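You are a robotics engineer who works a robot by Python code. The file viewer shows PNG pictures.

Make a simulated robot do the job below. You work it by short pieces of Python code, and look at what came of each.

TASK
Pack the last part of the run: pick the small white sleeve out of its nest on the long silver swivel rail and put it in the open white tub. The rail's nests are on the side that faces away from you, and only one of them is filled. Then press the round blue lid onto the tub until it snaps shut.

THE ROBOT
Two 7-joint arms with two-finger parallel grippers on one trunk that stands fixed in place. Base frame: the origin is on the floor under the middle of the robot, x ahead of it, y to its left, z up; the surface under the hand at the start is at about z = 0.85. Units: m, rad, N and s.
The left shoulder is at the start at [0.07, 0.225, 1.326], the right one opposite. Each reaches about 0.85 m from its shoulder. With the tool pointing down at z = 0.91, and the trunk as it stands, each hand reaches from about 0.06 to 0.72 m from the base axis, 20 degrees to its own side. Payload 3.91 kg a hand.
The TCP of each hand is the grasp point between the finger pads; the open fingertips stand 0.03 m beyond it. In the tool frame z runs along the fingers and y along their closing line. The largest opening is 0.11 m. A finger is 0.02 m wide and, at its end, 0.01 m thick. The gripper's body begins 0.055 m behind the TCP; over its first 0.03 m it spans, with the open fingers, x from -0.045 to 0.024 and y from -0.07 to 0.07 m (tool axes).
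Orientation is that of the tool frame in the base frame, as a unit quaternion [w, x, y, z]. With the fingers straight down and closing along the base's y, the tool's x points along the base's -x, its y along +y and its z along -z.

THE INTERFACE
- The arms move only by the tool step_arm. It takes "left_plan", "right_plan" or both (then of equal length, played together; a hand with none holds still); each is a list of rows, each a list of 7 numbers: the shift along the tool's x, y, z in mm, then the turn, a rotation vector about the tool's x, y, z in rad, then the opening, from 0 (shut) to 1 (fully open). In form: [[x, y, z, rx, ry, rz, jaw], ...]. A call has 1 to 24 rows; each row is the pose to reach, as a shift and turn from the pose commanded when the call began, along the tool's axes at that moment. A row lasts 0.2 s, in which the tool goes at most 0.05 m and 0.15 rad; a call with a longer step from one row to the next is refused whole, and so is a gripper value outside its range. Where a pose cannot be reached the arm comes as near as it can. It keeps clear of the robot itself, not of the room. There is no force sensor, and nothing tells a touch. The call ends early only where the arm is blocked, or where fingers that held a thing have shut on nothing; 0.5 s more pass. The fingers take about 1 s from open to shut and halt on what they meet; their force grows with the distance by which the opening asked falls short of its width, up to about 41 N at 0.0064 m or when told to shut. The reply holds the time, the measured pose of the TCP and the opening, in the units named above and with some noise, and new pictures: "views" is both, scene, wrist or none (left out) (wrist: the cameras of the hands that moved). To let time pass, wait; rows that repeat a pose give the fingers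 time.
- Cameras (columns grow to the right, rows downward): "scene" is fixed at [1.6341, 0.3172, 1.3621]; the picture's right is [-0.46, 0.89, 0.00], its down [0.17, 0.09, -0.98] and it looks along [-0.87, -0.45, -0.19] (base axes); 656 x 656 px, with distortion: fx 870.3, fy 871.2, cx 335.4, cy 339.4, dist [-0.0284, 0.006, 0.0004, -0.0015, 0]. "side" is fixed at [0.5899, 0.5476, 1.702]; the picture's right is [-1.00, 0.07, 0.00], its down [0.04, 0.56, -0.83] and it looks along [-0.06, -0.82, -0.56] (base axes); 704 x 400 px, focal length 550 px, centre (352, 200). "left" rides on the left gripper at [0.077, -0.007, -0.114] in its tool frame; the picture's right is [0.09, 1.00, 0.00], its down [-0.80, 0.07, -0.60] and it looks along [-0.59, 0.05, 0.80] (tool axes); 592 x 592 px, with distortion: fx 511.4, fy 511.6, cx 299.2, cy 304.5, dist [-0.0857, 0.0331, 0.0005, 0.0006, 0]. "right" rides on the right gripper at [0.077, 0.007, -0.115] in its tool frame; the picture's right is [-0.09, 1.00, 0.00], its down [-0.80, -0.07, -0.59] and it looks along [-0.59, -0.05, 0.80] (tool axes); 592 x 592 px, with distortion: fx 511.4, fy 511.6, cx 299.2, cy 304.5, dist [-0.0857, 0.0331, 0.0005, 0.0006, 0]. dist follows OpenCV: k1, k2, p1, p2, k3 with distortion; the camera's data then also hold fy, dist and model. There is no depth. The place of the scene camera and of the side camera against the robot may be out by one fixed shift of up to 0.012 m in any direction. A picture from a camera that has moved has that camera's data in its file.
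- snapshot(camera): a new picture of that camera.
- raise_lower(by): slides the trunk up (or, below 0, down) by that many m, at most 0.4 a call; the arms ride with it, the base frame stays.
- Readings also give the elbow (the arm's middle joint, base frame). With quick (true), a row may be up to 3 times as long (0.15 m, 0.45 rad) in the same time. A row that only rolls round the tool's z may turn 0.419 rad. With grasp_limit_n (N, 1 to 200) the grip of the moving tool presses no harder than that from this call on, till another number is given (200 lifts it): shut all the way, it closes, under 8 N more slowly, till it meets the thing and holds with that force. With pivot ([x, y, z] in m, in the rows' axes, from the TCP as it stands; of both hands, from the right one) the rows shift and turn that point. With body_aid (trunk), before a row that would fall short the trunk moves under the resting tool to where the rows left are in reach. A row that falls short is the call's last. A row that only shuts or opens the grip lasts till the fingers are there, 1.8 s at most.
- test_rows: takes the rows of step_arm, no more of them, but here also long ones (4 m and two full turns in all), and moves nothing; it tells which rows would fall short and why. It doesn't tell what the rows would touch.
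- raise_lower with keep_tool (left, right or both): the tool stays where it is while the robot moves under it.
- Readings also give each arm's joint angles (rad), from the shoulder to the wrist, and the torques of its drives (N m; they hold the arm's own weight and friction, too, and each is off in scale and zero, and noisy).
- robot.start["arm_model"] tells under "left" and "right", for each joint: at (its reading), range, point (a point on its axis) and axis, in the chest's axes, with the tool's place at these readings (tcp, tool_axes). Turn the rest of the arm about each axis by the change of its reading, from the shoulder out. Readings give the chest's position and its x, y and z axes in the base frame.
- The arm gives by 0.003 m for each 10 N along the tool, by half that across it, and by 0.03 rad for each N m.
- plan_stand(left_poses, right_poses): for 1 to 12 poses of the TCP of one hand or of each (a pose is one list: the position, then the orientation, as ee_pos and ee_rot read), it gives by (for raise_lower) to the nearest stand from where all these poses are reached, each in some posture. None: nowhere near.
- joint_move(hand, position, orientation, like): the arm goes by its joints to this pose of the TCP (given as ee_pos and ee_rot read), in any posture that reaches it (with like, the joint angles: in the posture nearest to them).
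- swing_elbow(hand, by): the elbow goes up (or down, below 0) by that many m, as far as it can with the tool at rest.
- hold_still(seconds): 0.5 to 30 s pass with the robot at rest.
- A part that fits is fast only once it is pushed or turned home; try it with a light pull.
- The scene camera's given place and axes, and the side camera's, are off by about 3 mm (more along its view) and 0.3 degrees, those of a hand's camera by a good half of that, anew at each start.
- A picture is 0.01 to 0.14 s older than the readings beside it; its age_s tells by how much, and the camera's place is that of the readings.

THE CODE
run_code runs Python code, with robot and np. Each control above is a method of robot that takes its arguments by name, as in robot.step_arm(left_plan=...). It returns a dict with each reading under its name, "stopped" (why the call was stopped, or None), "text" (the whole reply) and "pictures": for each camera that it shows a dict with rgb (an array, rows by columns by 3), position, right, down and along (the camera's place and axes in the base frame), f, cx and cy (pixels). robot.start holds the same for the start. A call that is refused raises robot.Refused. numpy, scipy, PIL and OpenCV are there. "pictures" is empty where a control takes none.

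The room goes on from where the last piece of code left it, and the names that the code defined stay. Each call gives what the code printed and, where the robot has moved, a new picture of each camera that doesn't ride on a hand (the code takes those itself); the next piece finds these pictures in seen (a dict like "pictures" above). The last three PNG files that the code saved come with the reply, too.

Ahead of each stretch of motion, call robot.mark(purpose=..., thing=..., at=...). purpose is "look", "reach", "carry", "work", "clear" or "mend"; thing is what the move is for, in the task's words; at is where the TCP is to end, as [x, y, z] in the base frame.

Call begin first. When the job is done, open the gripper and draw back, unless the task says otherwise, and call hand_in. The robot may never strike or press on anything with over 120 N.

Request:
begin()

```text
The code runs in /workdir/runs/start0.
time: 0.0
left_ee_pos: [0.4418, 0.3186, 1.2475]
left_ee_rot: [-0.001, 0.0, 1.0, 0.0]
left_gripper_width: 0.1097
left_joint angles: [-0.258, 2.477, 0.363, 1.897, -1.175, 0.792, 2.361]
left_joint torques: [10.84, 5.74, 4.99, -5.72, -0.09, 0.03, 0.0]
left_elbow: [0.1471, 0.4033, 1.553]
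right_ee_pos: [0.3755, -0.4534, 1.2181]
right_ee_rot: [-0.001, -0.001, 1.0, 0.0]
right_gripper_width: 0.1101
right_joint angles: [0.061, 2.152, 0.016, 1.892, -1.445, 0.574, 1.916]
right_joint torques: [7.05, 11.58, 7.22, -5.26, -0.08, 0.08, -0.01]
right_elbow: [0.0779, -0.4787, 1.4935]
trunk travel left (down, up): [-0.821, 0.119]
chest position: [0.0038, -0.002, 1.3262]
chest axes: [[1.0, 0.0, -0.003], [0.0, 1.0, 0.0006], [0.003, -0.0006, 1.0]]
at 0 s; pictures: scene, side
```

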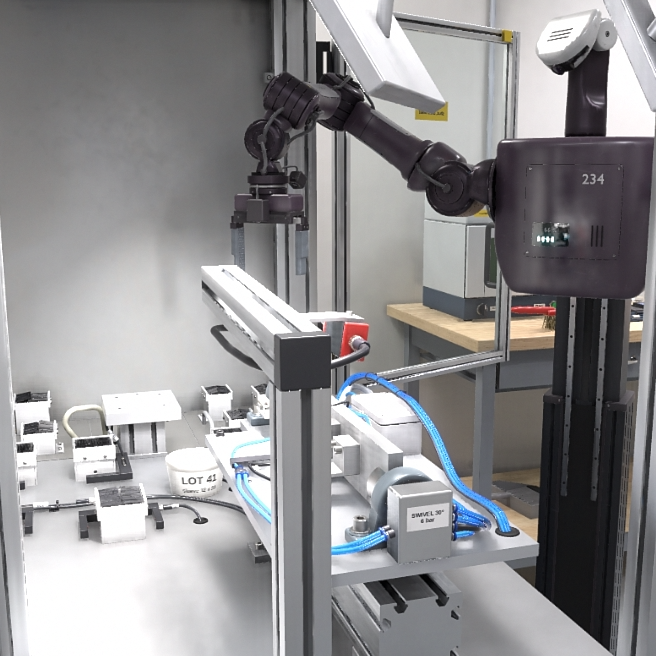

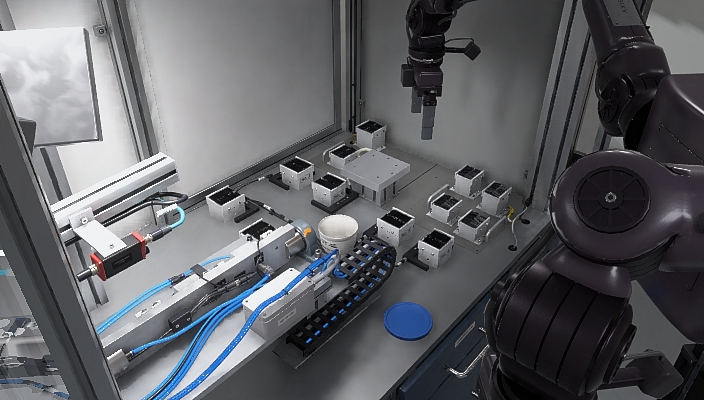

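```python
from PIL import Image
import cv2, json
print(robot.start.keys())
print(robot.start['text'])
print(robot.start['arm_model'])
P={}
for c in ['scene','side','left','right']:
    r=robot.snapshot(camera=c)
    p=r['pictures'][c]; P[c]=p
    print(c,{k:v for k,v in p.items() if k!='rgb'})
    Image.fromarray(p['rgb']).save(f'{c}0.png')
```

```text
dict_keys(['stopped', 'text', 'time', 'left_ee_pos', 'left_ee_rot', 'left_gripper_width', 'left_joint angles', 'left_joint torques', 'left_elbow', 'right_ee_pos', 'right_ee_rot', 'right_gripper_width', 'right_joint angles', 'right_joint torques', 'right_elbow', 'trunk travel left (down, up)', 'chest position', 'chest axes', 'pictures', 'arm_model'])
time: 0.0
left_ee_pos: [0.4418, 0.3186, 1.2475]
left_ee_rot: [-0.001, 0.0, 1.0, 0.0]
left_gripper_width: 0.1097
left_joint angles: [-0.258, 2.477, 0.363, 1.897, -1.175, 0.792, 2.361]
left_joint torques: [10.84, 5.74, 4.99, -5.72, -0.09, 0.03, 0.0]
left_elbow: [0.1471, 0.4033, 1.553]
right_ee_pos: [0.3755, -0.4534, 1.2181]
right_ee_rot: [-0.001, -0.001, 1.0, 0.0]
right_gripper_width: 0.1101
right_joint angles: [0.061, 2.152, 0.016, 1.892, -1.445, 0.574, 1.916]
right_joint torques: [7.05, 11.58, 7.22, -5.26, -0.08, 0.08, -0.01]
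right_elbow: [0.0779, -0.4787, 1.4935]
trunk travel left (down, up): [-0.821, 0.119]
chest position: [0.0038, -0.002, 1.3262]
chest axes: [[1.0, 0.0, -0.003], [0.0, 1.0, 0.0006], [0.003, -0.0006, 1.0]]
{'left': {'at': [-0.25848, 2.47732, 0.36355, 1.89682, -1.17443, 0.79186, 2.36195], 'range': [[-1.15192, 2.96706], [-0.40143, 2.56563], [-2.56563, 2.56563], [0.03491, 2.51327], [-1.46608, 1.46608], [-2.00713, 2.00713], [-3.00197, 3.00197]], 'point': [[0.0661, 0.1558, 0.0003], [0.0661, 0.2258, 0.0003], [0.084, 0.2813, 0.0688], [0.145, 0.4053, 0.2282], [0.3958, 0.2833, 0.1665], [0.434, 0.3207, 0.114], [0.4343, 0.3207, 0.059]], 'axis': [[0.0, -1.0, 0.0006], [0.9675, -0.0002, -0.2527], [-0.199, -0.6169, -0.7615], [0.1985, 0.7356, -0.6477], [-0.4959, -0.4947, -0.7137], [-0.7032, 0.7109, -0.0041], [-0.005, 0.0009, 1.0]], 'slides': [False, False, False, False, False, False, False], 'tcp': [0.435, 0.3206, -0.076], 'tool_axes': [[-1.0, -0.0003, -0.005], [-0.0003, 1.0, -0.0009], [0.005, -0.0009, -1.0]]}, 'right': {'at': [0.06091, 2.15182, 0.01553, 1.89211, -1.44531, 0.57369, 1.9162], 'range': [[-1.15192, 2.96706], [-0.40143, 2.56563], [-2.56563, 2.56563], [0.03491, 2.51327], [-1.46608, 1.46608], [-2.00713, 2.00713], [-3.00197, 3.00197]], 'point': [[0.0661, -0.1542, 0.0005], [0.0661, -0.2242, 0.0005], [0.0629, -0.2994, 0.0499], [0.0755, -0.4747, 0.1666], [0.3539, -0.413, 0.1489], [0.368, -0.4513, 0.0859], [0.3683, -0.4513, 0.0309]], 'axis': [[0.0, -1.0, 0.0006], [-0.998, 0.0, -0.0638], [-0.035, -0.8355, 0.5483], [-0.0688, 0.5494, 0.8327], [0.2816, -0.7901, 0.5445], [0.9409, 0.3386, 0.0047], [0.0051, -0.0004, -1.0]], 'slides': [False, False, False, False, False, False, False], 'tcp': [0.369, -0.4514, -0.1041], 'tool_axes': [[-1.0, 0.0, -0.0051], [0.0, 1.0, -0.0004], [0.0051, -0.0004, -1.0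]]}}
scene {'position': array([1.6341, 0.3172, 1.3621]), 'right': array([-0.455 ,  0.8905,  0.    ]), 'down': array([ 0.1687,  0.0862, -0.9819]), 'along': array([-0.8744, -0.4467, -0.1895]), 'f': 870.3, 'cx': 335.4, 'cy': 339.4, 'fy': 871.2, 'dist': array([-0.0284,  0.006 ,  0.0004, -0.0015,  0.    ]), 'model': 'radial', 'age_s': 0.067}
side {'position': array([0.5899, 0.5476, 1.702 ]), 'right': array([-0.9975,  0.0705,  0.    ]), 'down': array([ 0.0398,  0.5636, -0.8251]), 'along': array([-0.0582, -0.823 , -0.565 ]), 'f': 549.5, 'cx': 352.0, 'cy': 200.0, 'age_s': 0.04}
left {'position': array([0.3667, 0.3107, 1.3611]), 'right': array([-0.0885,  0.9961,  0.0016]), 'down': array([0.802 , 0.0704, 0.5931]), 'along': array([ 0.5906,  0.0537, -0.8051]), 'f': 511.4, 'cx': 299.2, 'cy': 304.5, 'fy': 511.6, 'dist': array([-0.0857,  0.0331,  0.0005,  0.0006,  0.    ]), 'model': 'radial', 'age_s': 0.029}
right {'position': array([ 0.2988, -0.4467,  1.3327]), 'right': array([8.840e-02, 9.961e-01, 6.000e-04]), 'down': array([ 0.8009, -0.0715,  0.5946]), 'along': array([ 0.5922, -0.0521, -0.804 ]), 'f': 511.4, 'cx': 299.2, 'cy': 304.5, 'fy': 511.6, 'dist': array([-0.0857,  0.0331,  0.0005,  0.0006,  0.    ]), 'model': 'radial', 'age_s': 0.044}
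at 0 s; pictures: side0.png, left0.png, right0.png
```

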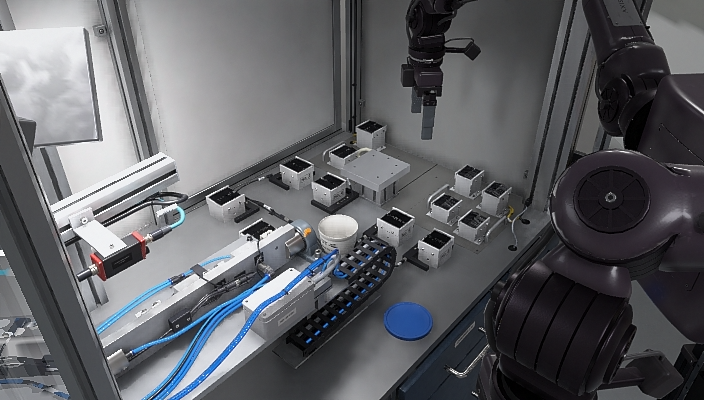

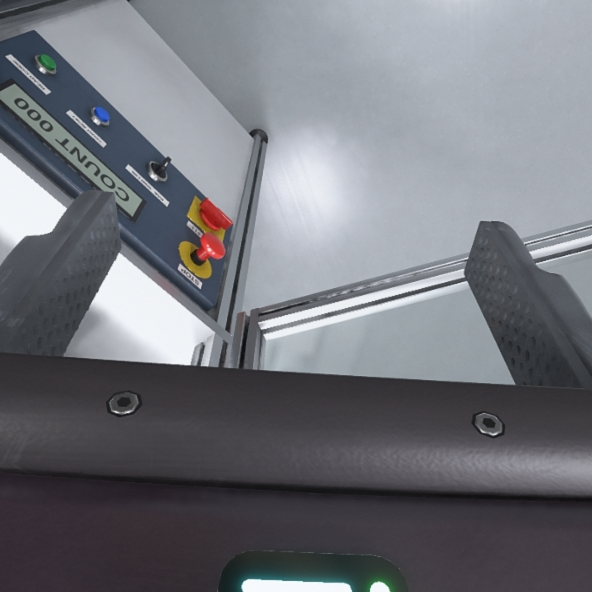

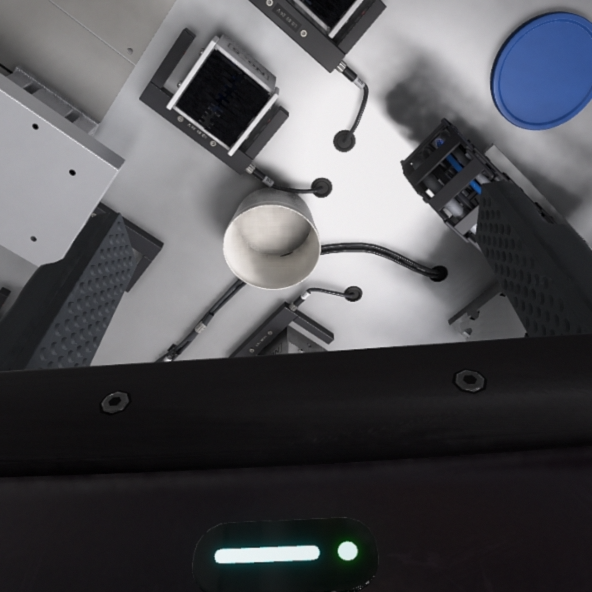

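```python
from scipy.spatial.transform import Rotation as Rot
def K(p): return np.array([[p['f'],0,p['cx']],[0,p.get('fy',p['f']),p['cy']],[0,0,1.]])
def Rc(p): 
    R=np.array([p['right'],p['down'],p['along']]).T
    u,s,vt=np.linalg.svd(R); return u@vt
def D(p): return np.array(p.get('dist',np.zeros(5)),float)
def ray(p,uv):
    n=cv2.undistortPoints(np.array([[uv]],float),K(p),D(p))[0,0]
    d=Rc(p)@np.array([n[0],n[1],1]); return np.array(p['position']),d/np.linalg.norm(d)
def onz(p,uv,z):
    o,d=ray(p,uv); return o+d*(z-o[2])/d[2]
def proj(p,X):
    X=np.atleast_2d(np.array(X,float)); Y=(X-p['position'])@Rc(p)
    return cv2.projectPoints(Y,np.zeros(3),np.zeros(3),K(p),D(p))[0][:,0].squeeze()
def tri(*obs):
    A=np.zeros((3,3));b=np.zeros(3);rs=[]
    for p,uv in obs:
        o,d=ray(p,uv);M=np.eye(3)-np.outer(d,d);A+=M;b+=M@o;rs.append((o,M))
    X=np.linalg.solve(A,b); return X,[round(float(np.linalg.norm(M@(X-o))),4) for o,M in rs]
def crop(p,x0,y0,x1,y1,name,s=None,grid=True,gamma=1):
    im=p['rgb'][y0:y1,x0:x1]
    if gamma!=1: im=(255*(im/255.)**gamma).astype(np.uint8)
    if s is None: s=max(1,int(1000/max(x1-x0,y1-y0)))
    im=cv2.resize(im,None,fx=s,fy=s,interpolation=cv2.INTER_CUBIC)
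    if grid:
        st=10 if s>=6 else 20 if s>=3 else 50
        for x in range((x0//st+1)*st,x1,st):
            X=int((x-x0+.5)*s);cv2.line(im,(X,0),(X,10),(255,255,0),1);cv2.putText(im,str(x),(X-12,22),0,0.4,(255,0,0),1)
        for y in range((y0//st+1)*st,y1,st):
            Y=int((y-y0+.5)*s);cv2.line(im,(0,Y),(10,Y),(255,255,0),1);cv2.putText(im,str(y),(12,Y+4),0,0.4,(255,0,0),1)
    Image.fromarray(im).save(name)
np.set_printoptions(precision=4,suppress=True)
crop(P['scene'],150,330,480,600,'a.png',3)
crop(P['side'],80,170,440,400,'b.png',3)
crop(P['scene'],280,380,420,520,'c.png',7)
```

```text
at 0 s; pictures: a.png, b.png, c.png
```

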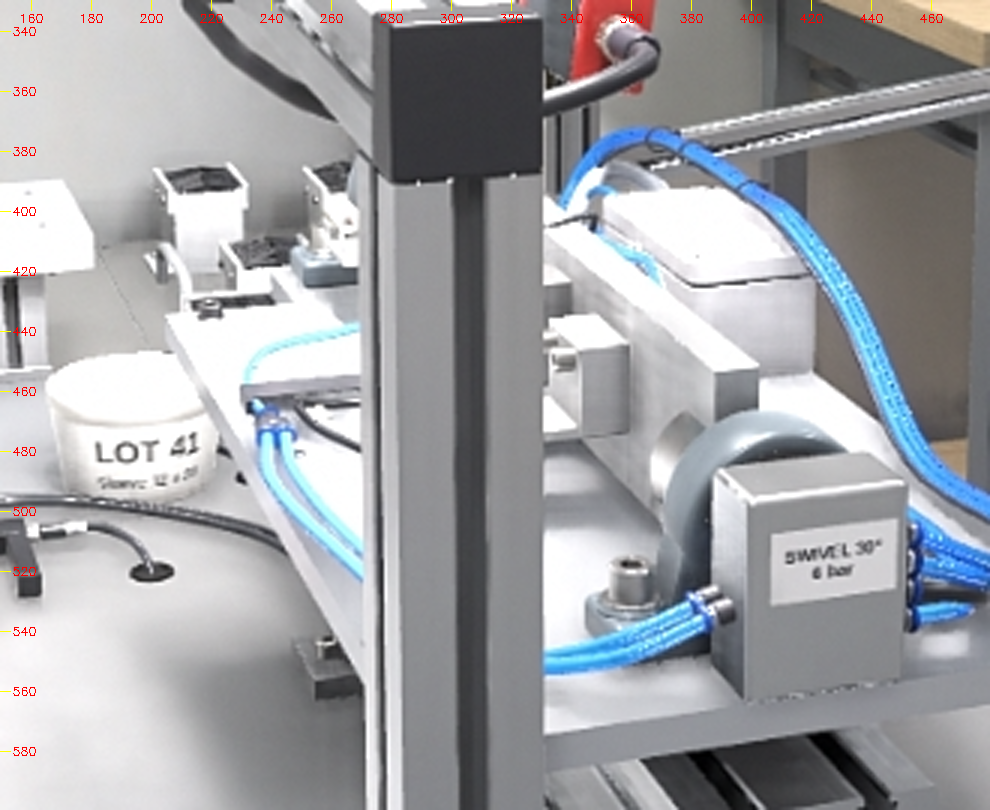

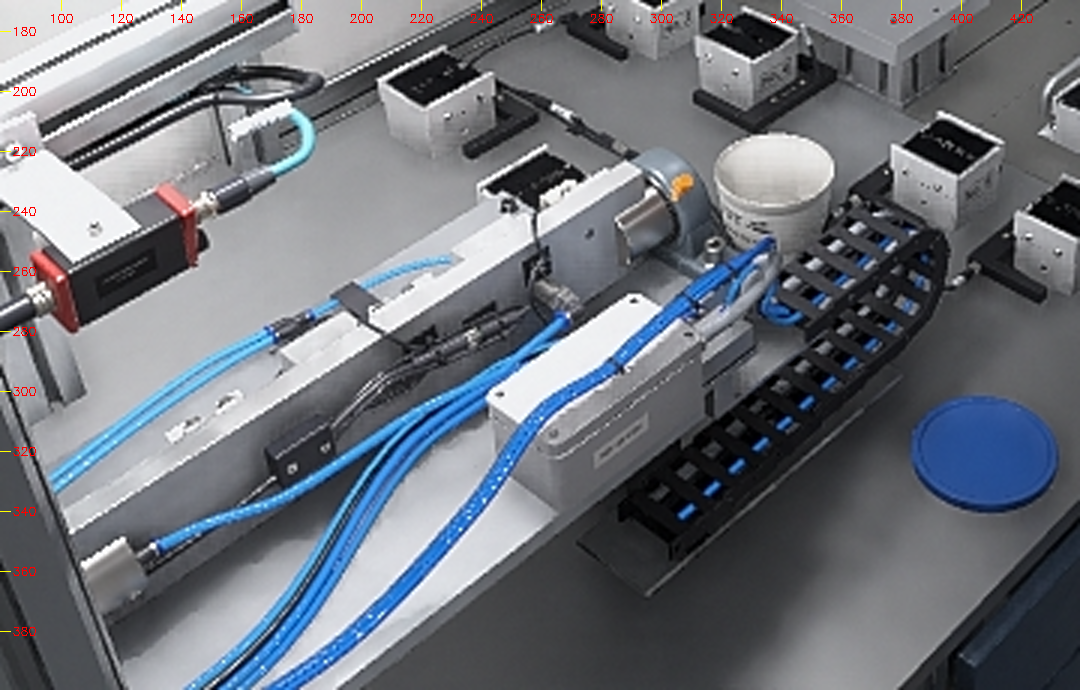

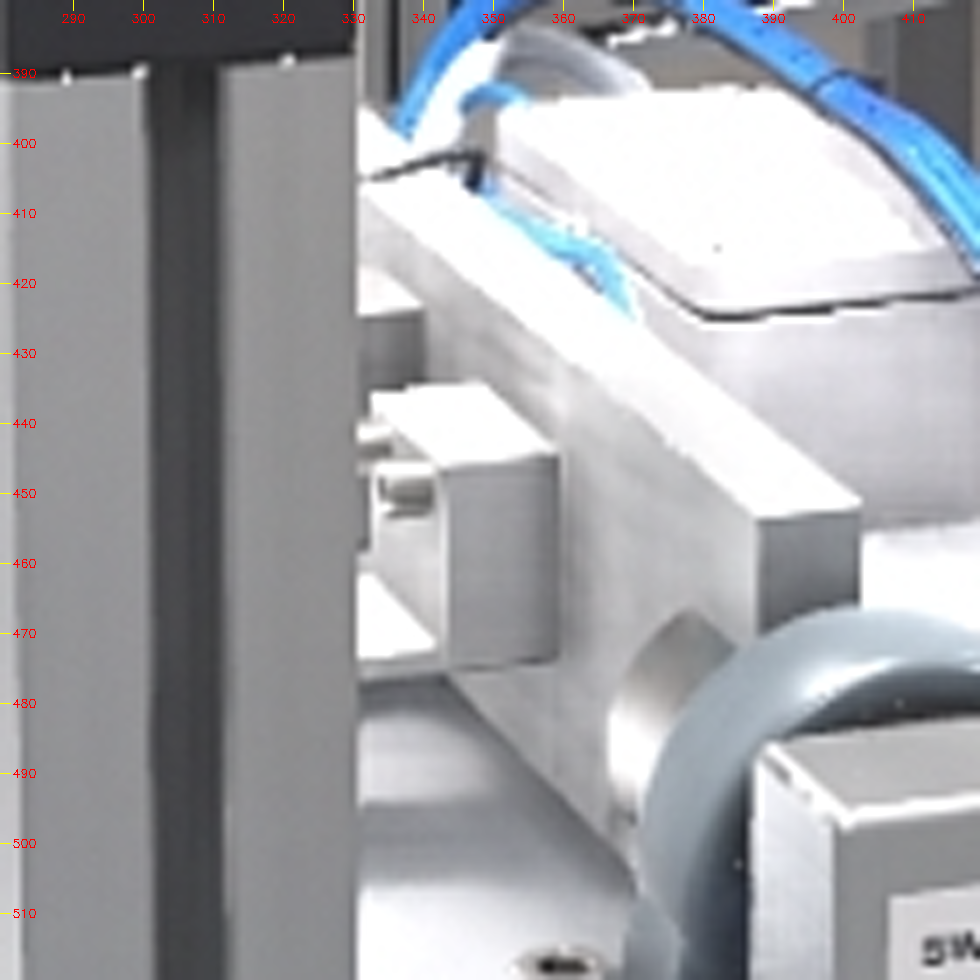

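```python
S,Sd,Rr=P['scene'],P['side'],P['right']
print('tub top',tri((Rr,(271,248)),(Sd,(338,227)),(S,(191,457))))
print('lid',tri((Rr,(550,70)),(Sd,(408,320))))
print('grommet',tri((Rr,(353,293)),(S,(200,520))))
crop(P['side'],190,190,330,290,'a.png',8)
crop(P['side'],90,240,230,350,'b.png',8)
crop(P['scene'],190,360,290,480,'c.png',8)
```

```text
tub top (array([ 0.5466, -0.4972,  0.9086]), [0.0044, 0.0029, 0.0031])
lid (array([ 0.415 , -0.2351,  0.8584]), [0.0041, 0.0041])
grommet (array([ 0.641 , -0.4153,  0.8539]), [0.0006, 0.0006])
at 0 s; pictures: a.png, b.png, c.png
```

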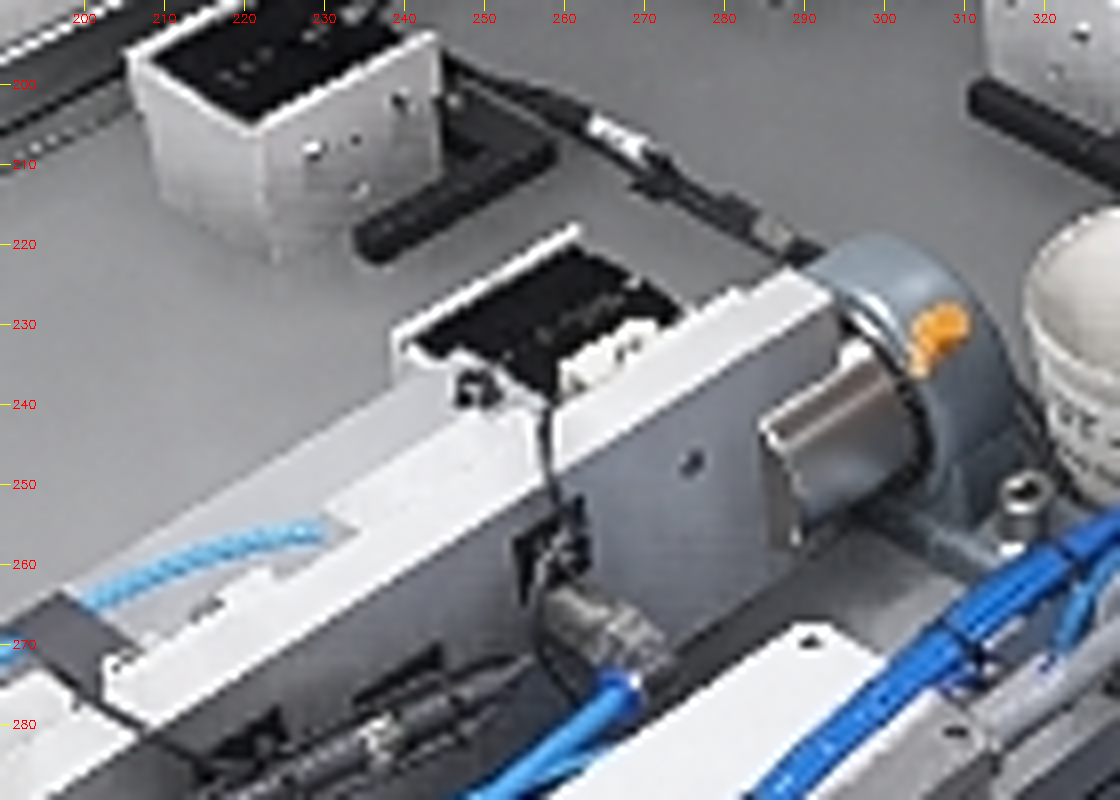

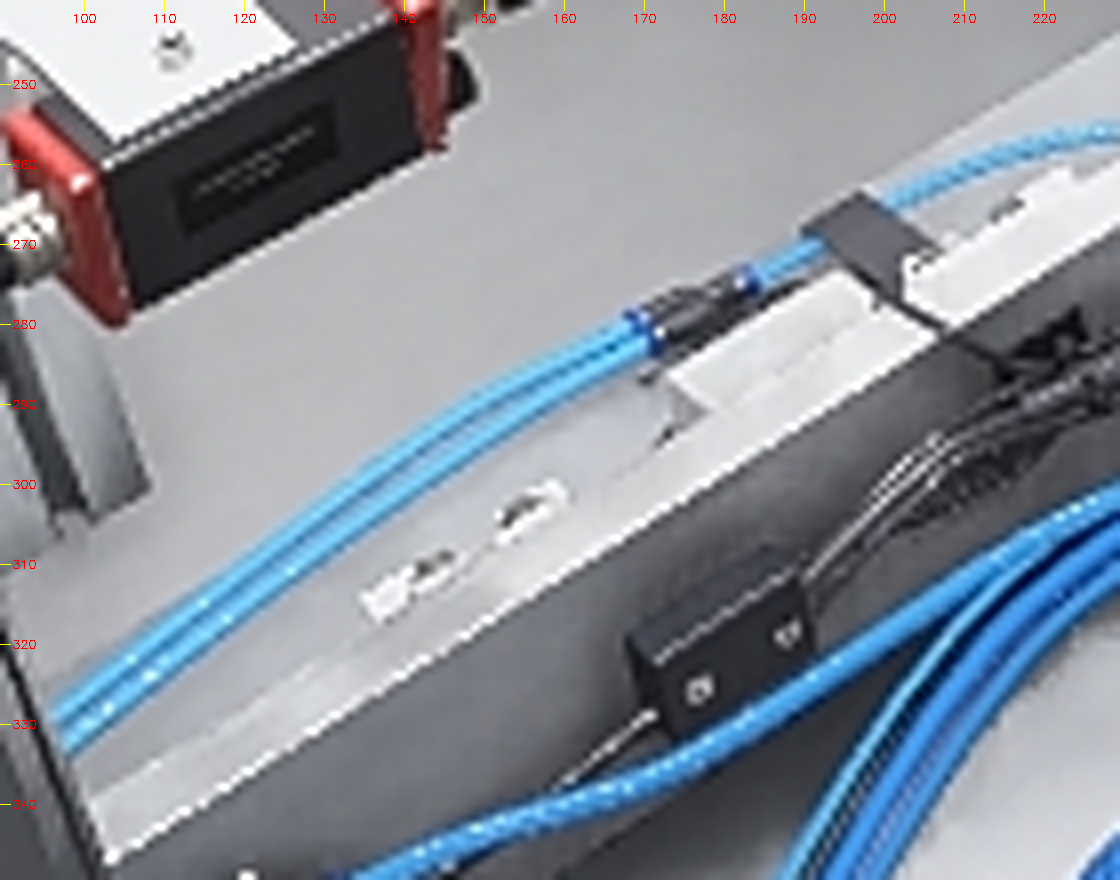

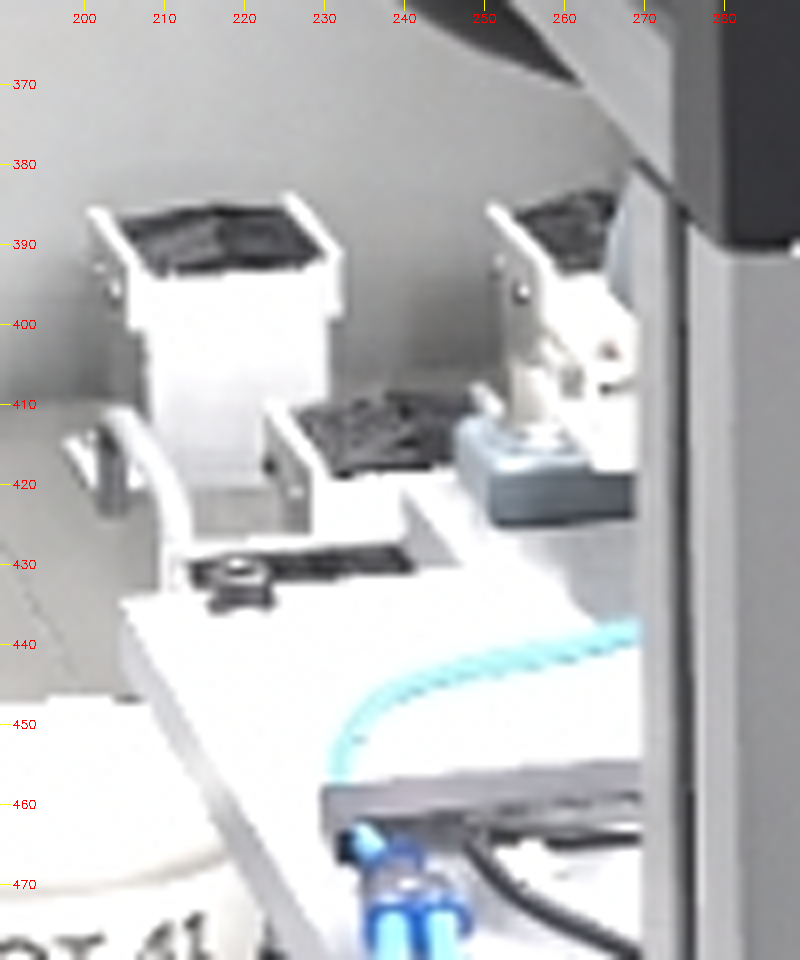

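```python
print('screw',tri((S,(219,431)),(Sd,(249,237.5))))
print('Y',tri((S,(240,470)),(Sd,(177,278))))
def plane(p,a,b):
    o,d1=ray(p,a);_,d2=ray(p,b);n=np.cross(d1,d2);return o,n/np.linalg.norm(n)
def onplane(p,uv,pl):
    o,d=ray(p,uv);return o+d*((pl[0]-o)@pl[1])/(d@pl[1])
pl=plane(S,(402,451),(347,407))
for uv in [(103,347),(293,227)]: print('rail',onplane(Sd,uv,pl))
pl2=plane(Sd,(103,347),(293,227))
for uv in [(402,451),(347,407)]: print('rail',onplane(S,uv,pl2))
crop(P['scene'],180,240,400,400,'a.png',5)
crop(P['side'],20,130,220,310,'b.png',5)
crop(P['scene'],260,0,656,300,'c.png',3)
```

```text
screw (array([ 0.732 , -0.3142,  1.0305]), [0.0003, 0.0003])
Y (array([ 0.8503, -0.2041,  1.032 ]), [0.0001, 0.0001])
rail [0.8986 0.0102 1.1024]
rail [ 0.6402 -0.2469  1.1028]
rail [0.9029 0.0145 1.1023]
rail [ 0.7868 -0.1011  1.1026]
at 0 s; pictures: a.png, b.png, c.png
```

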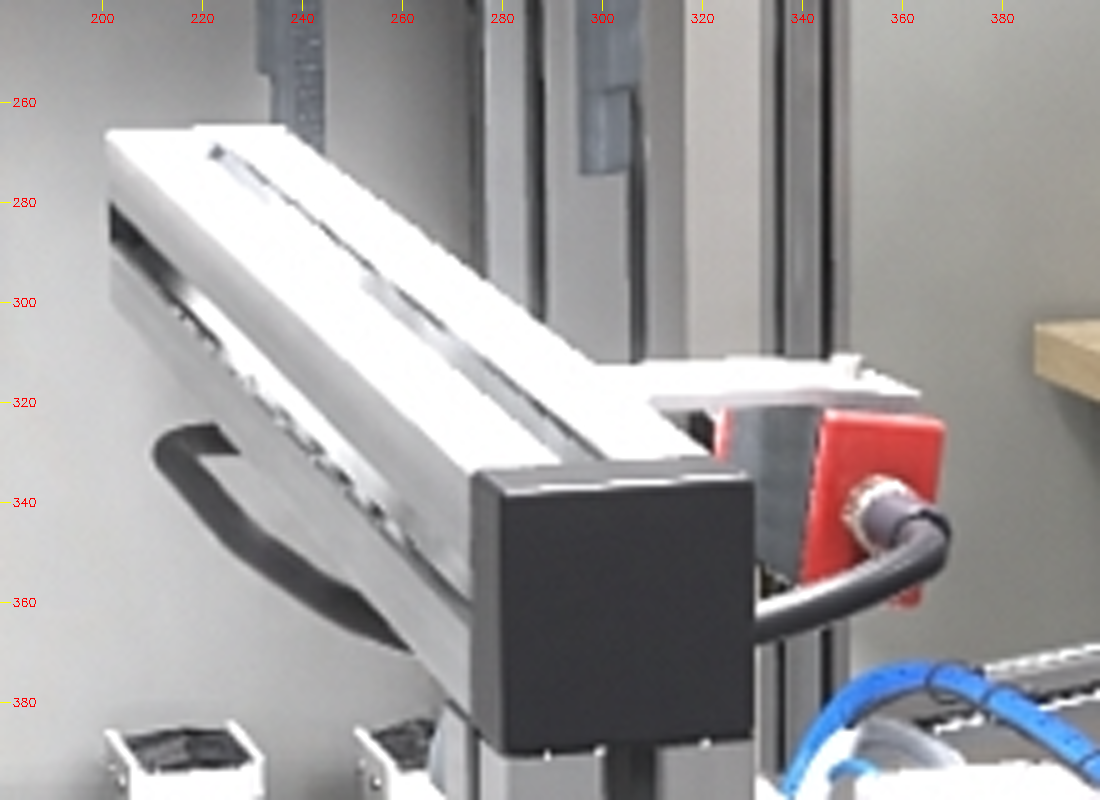

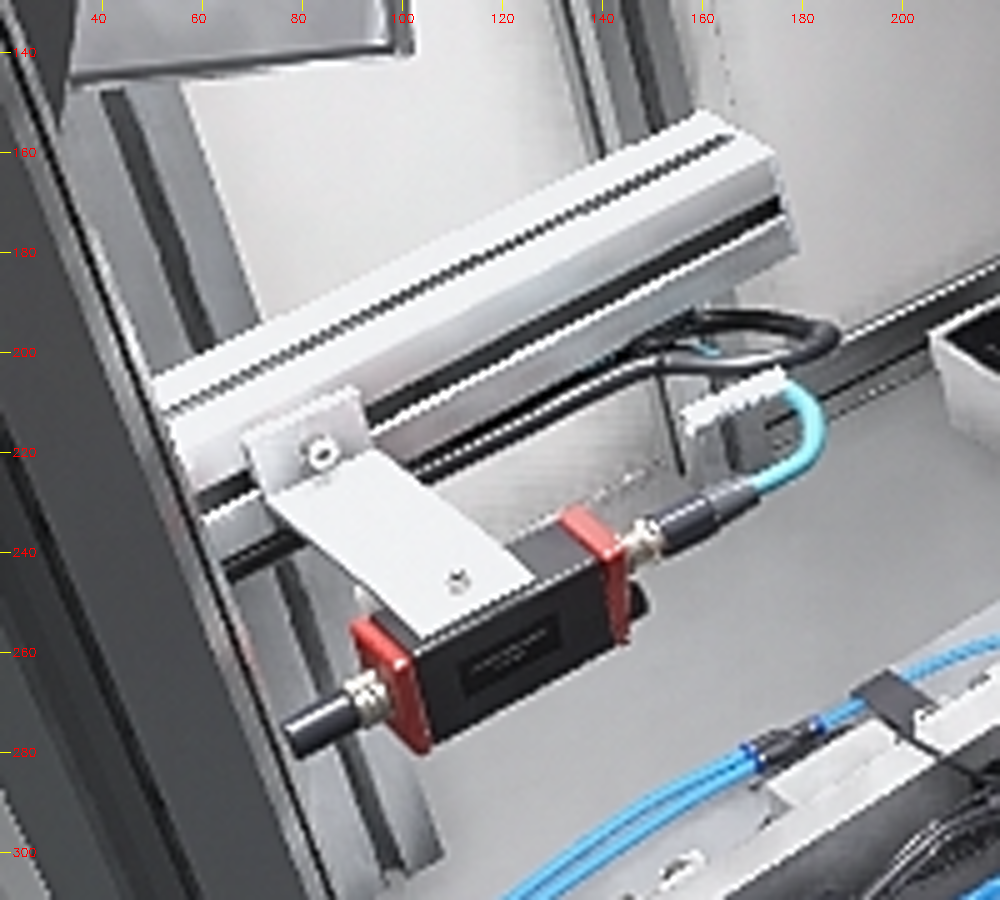

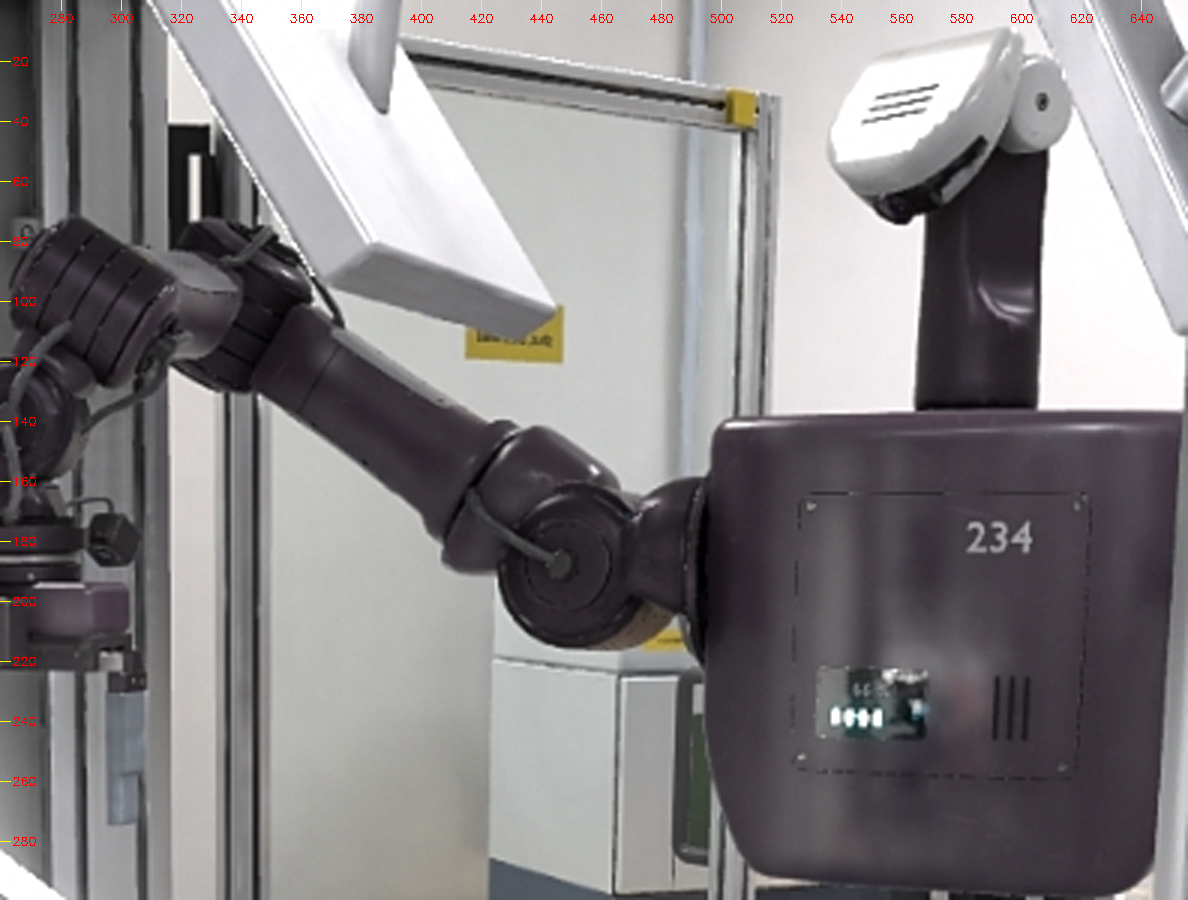

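```python
U=np.array([1,1,0])/2**.5; V=np.array([1,-1,0])/2**.5; Z=np.array([0,0,1.])
def uvz(X): return np.array([X@U,X@V,X[2]])
def xyz(u,v,z): return u*U+v*V+z*Z
def T(name,*o):
    X,e=tri(*o); print(name,X,'uvz',uvz(X),e); return X
T('beam end far',(S,(201,266)),(Sd,(161,152)))
T('beam end near',(S,(237,265)),(Sd,(174,160)))
T('cam screw',(S,(349,312)),(Sd,(111,245)))
T('red corner',(S,(368,323)),(Sd,(101,262)))
T('nest?',(S,(263,403)),(Sd,(265,234)))
T('screw',(S,(219,431)),(Sd,(249,237.5)))
T('plate corner',(S,(204,435)),(Sd,(246,233)))
T('lamp',(S,(437,112)),(Sd,(102,140)))
T('lamp',(S,(445,102)),(Sd,(97,138)))
T('lamp',(S,(370,93)),(Sd,(85,30)))
T('nestL',(S,(335,450)),(Sd,(140,312)))
print(uvz(np.array([ 0.5466, -0.4972,  0.9086])),uvz(np.array([ 0.415 , -0.2351,  0.8584])),uvz(np.array(robot.start['right_ee_pos'])))
crop(P['side'],0,0,352,400,'a.png',3)
crop(P['side'],352,0,704,400,'b.png',3,gamma=.7)
crop(P['scene'],0,0,656,656,'c.png',2,gamma=1.5)
```

```text
beam end far [ 0.8447 -0.2541  1.2601] uvz [0.4176 0.7769 1.2601] [0.0011, 0.0011]
beam end near [ 0.8179 -0.2245  1.2606] uvz [0.4196 0.7371 1.2606] [0.0016, 0.0016]
cam screw [ 0.8759 -0.056   1.2276] uvz [0.5798 0.659  1.2276] [0.0014, 0.0014]
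red corner [ 0.884  -0.0314  1.2195] uvz [0.6029 0.6473 1.2195] [0.001, 0.001]
nest? [ 0.6945 -0.2714  1.0668] uvz [0.2991 0.683  1.0668] [0.0032, 0.0032]
screw [ 0.732  -0.3142  1.0305] uvz [0.2954 0.7397 1.0305] [0.0003, 0.0003]
plate corner [ 0.7398 -0.3334  1.0256] uvz [0.2874 0.7589 1.0256] [0.0016, 0.0016]
lamp [0.8192 0.0101 1.4209] uvz [0.5865 0.5721 1.4209] [0.0024, 0.0024]
lamp [0.82   0.0189 1.4291] uvz [0.5932 0.5665 1.4291] [0.0014, 0.0014]
lamp [ 0.8322 -0.0662  1.4769] uvz [0.5416 0.6352 1.4769] [0.0399, 0.0399]
nestL [ 0.8726 -0.0729  1.0821] uvz [0.5655 0.6686 1.0821] [0.0008, 0.0008]
[0.0349 0.7381 0.9086] [0.1272 0.4597 0.8584] [-0.0551  0.5861  1.2181]
at 0 s; pictures: a.png, b.png, c.png
```

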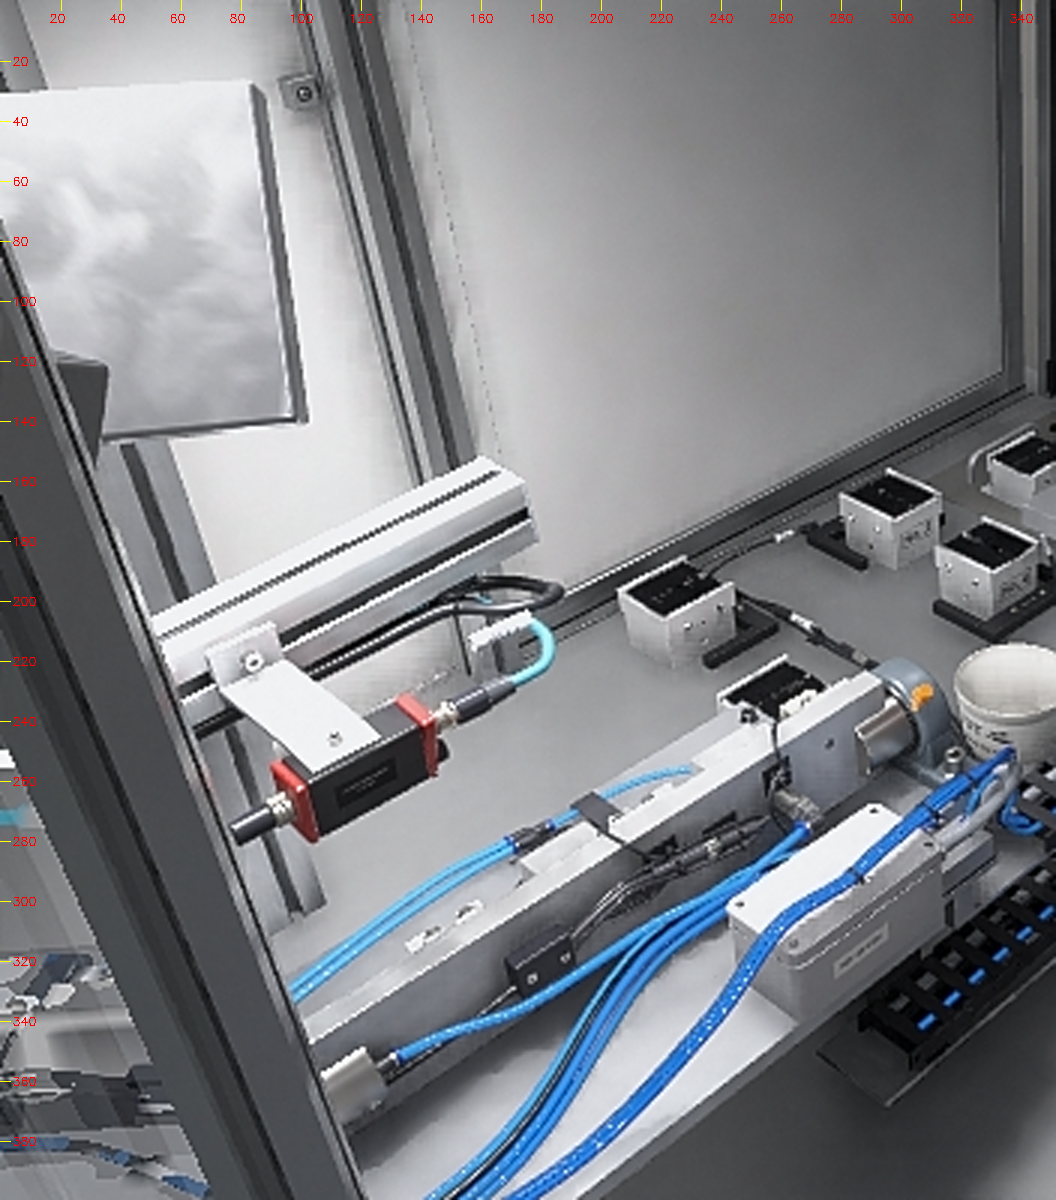

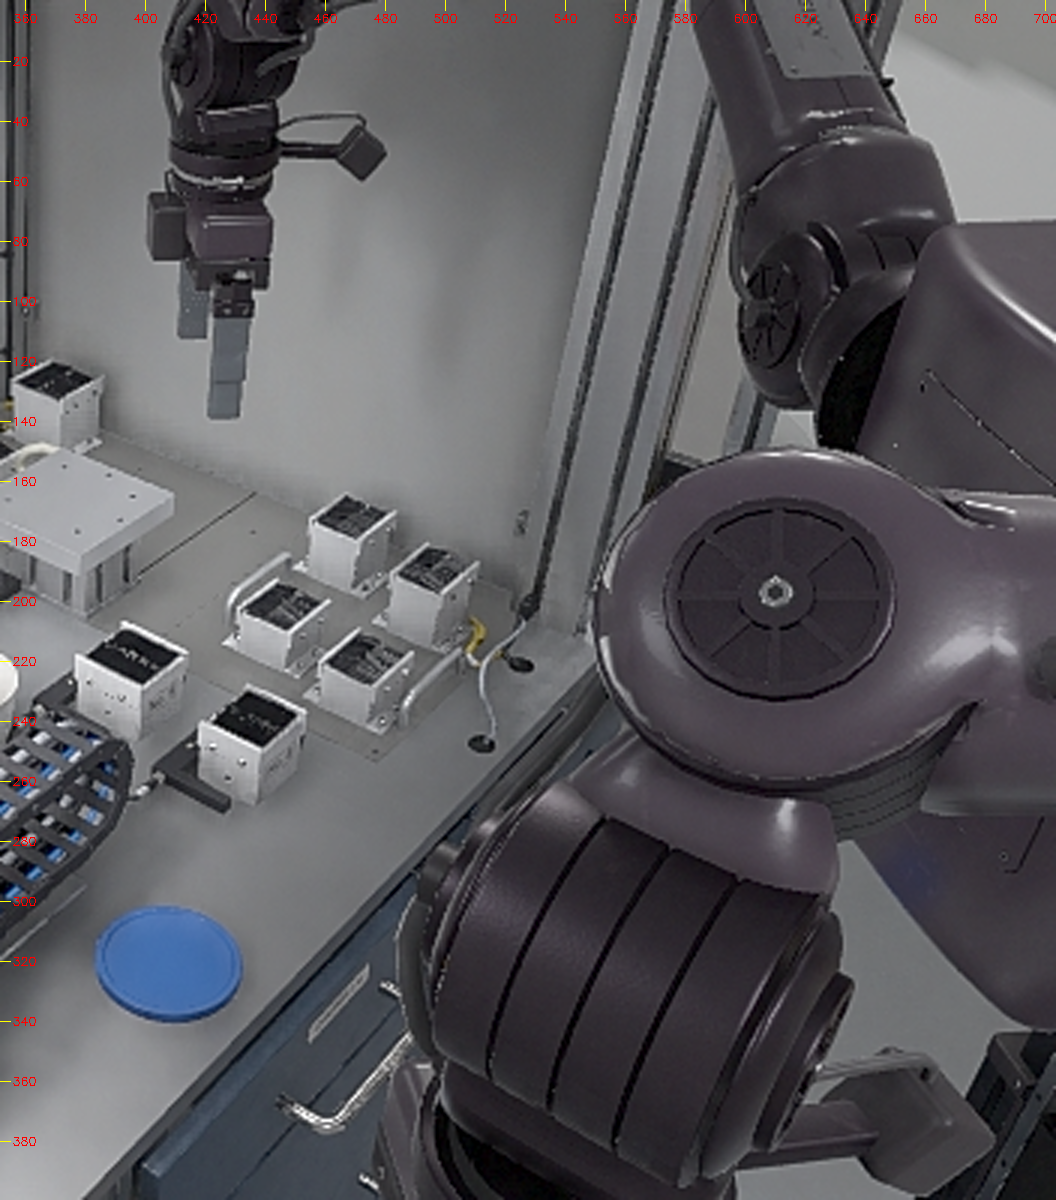

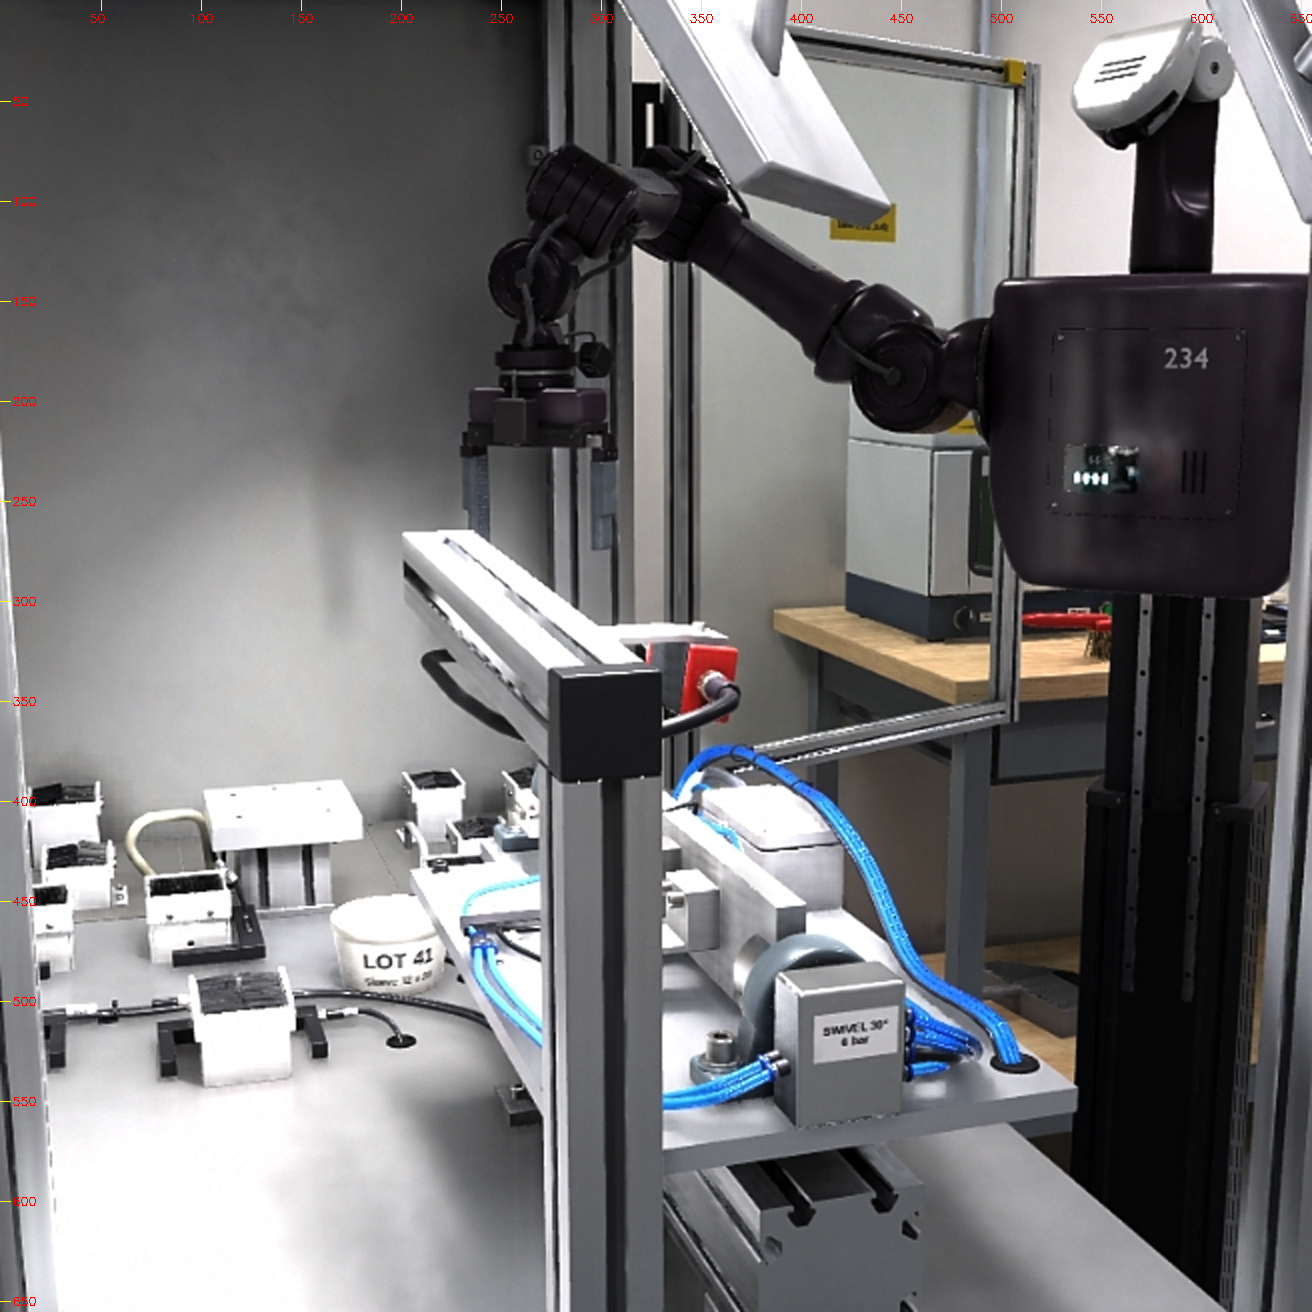

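```python
from scipy.spatial.transform import Slerp
from scipy.interpolate import CubicSpline, PchipInterpolator
T('cable loop',(S,(211,329)),(Sd,(187,197)))
def q2R(q): return Rot.from_quat([q[1],q[2],q[3],q[0]])
def R2q(R): q=R.as_quat(); return [q[3],q[0],q[1],q[2]]
def toolR(xdir,zdir=(0,0,-1)):
    z=np.array(zdir,float);z/=np.linalg.norm(z);x=np.array(xdir,float);x=x-z*(x@z);x/=np.linalg.norm(x)
    return Rot.from_matrix(np.array([x,np.cross(z,x),z]).T)
def yawR(deg): a=np.radians(deg); return toolR([np.cos(a),np.sin(a),0])
cmd={'p':np.array(robot.start['right_ee_pos']),'R':q2R(robot.start['right_ee_rot']),'j':1.0}
def rows_of(poses):
    Ri=cmd['R'].inv()
    return [[*map(float,Ri.apply(p-cmd['p'])*1000),*map(float,(Ri*R).as_rotvec()),float(np.clip(j,0,1))] for p,R,j in poses]
def ease(n,a=0.25):
    t=np.linspace(0,1,2001);v=np.minimum(1,np.minimum(t,1-t)/a);v=0.5-0.5*np.cos(np.pi*v);s=np.cumsum(v);s=(s-s[0])/(s[-1]-s[0])
    return np.interp(np.arange(1,n+1)/n,t,s)
def bez(ctrl,s):
    from scipy.interpolate import BSpline
    c=np.array(ctrl);k=min(len(c)-1,2)
    kn=np.r_[np.zeros(k),np.linspace(0,1,len(c)-k+1),np.ones(k)]
    pts=BSpline(kn,c,k)(np.linspace(0,1,1001));L=np.r_[0,np.cumsum(np.linalg.norm(np.diff(pts,axis=0),axis=1))]
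    if L[-1]<1e-9: return np.repeat(c[:1],len(s),0)
    return np.array([np.interp(s*L[-1],L,pts[:,i]) for i in range(3)]).T
def path(ctrl,R=None,j=None,n=10,rr=(0,1),jr=(0,1),a=0.25):
    R=cmd['R'] if R is None else R; j=cmd['j'] if j is None else j
    s=ease(n,a);ps=bez([cmd['p']]+[np.array(c,float) for c in ctrl],s)
    sl=Slerp([0,1],Rot.concatenate([cmd['R'],R]))
    sr=np.clip((s-rr[0])/(rr[1]-rr[0]),0,1);sj=np.clip((s-jr[0])/(jr[1]-jr[0]),0,1)
    return [(ps[i],sl(sr[i]),cmd['j']+(j-cmd['j'])*sj[i]) for i in range(n)]
def test(poses):
    r=robot.test_rows(right_plan=rows_of(poses));print(r['text']);return r
last={}
def run(poses,**kw):
    global last
    r=robot.step_arm(right_plan=rows_of(poses),**kw);last=r
    cmd['p'],cmd['R'],cmd['j']=poses[-1]
    p=np.array(r['right_ee_pos']);R=q2R(r['right_ee_rot'])
    print('stopped:',r['stopped'],'t',r['time'],'pos',p,'uvz',uvz(p),'err mm',(p-cmd['p'])*1000,'rot err',(R*cmd['R'].inv()).as_rotvec(),'w',r['right_gripper_width'])
    print(' q',r['right_joint angles'],'tau',r['right_joint torques'],'elbow',r['right_elbow'],'chest',r['chest position'])
    if r['stopped']: print(r['text'])
    return r
def snap(c='right'):
    return robot.snapshot(camera=c)['pictures'][c]
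ps=path([xyz(0.285,0.69,1.205)],yawR(-45),0.45,n=21,a=0.2)
rw=np.array(rows_of(ps));print(np.abs(np.diff(rw,axis=0)).max(0))
test(ps)
```

```text
cable loop [ 0.8189 -0.2563  1.1781] uvz [0.3978 0.7603 1.1781] [0.0067, 0.0067]
[18.7076  9.9044  0.7424  0.0001  0.0001  0.1401  0.0327]
right hand would fall short: row 14, 15, 16, 17, 18, 19, 20, 21 (row 14: joint 2, 5 at its end (1 is at the shoulder); short by 0.022 m and 0.14 rad; another posture of the arm reaches the last pose; with body_aid the robot looks for a place from which the rows are in reach)
at 0 s; pictures: scene, side
```

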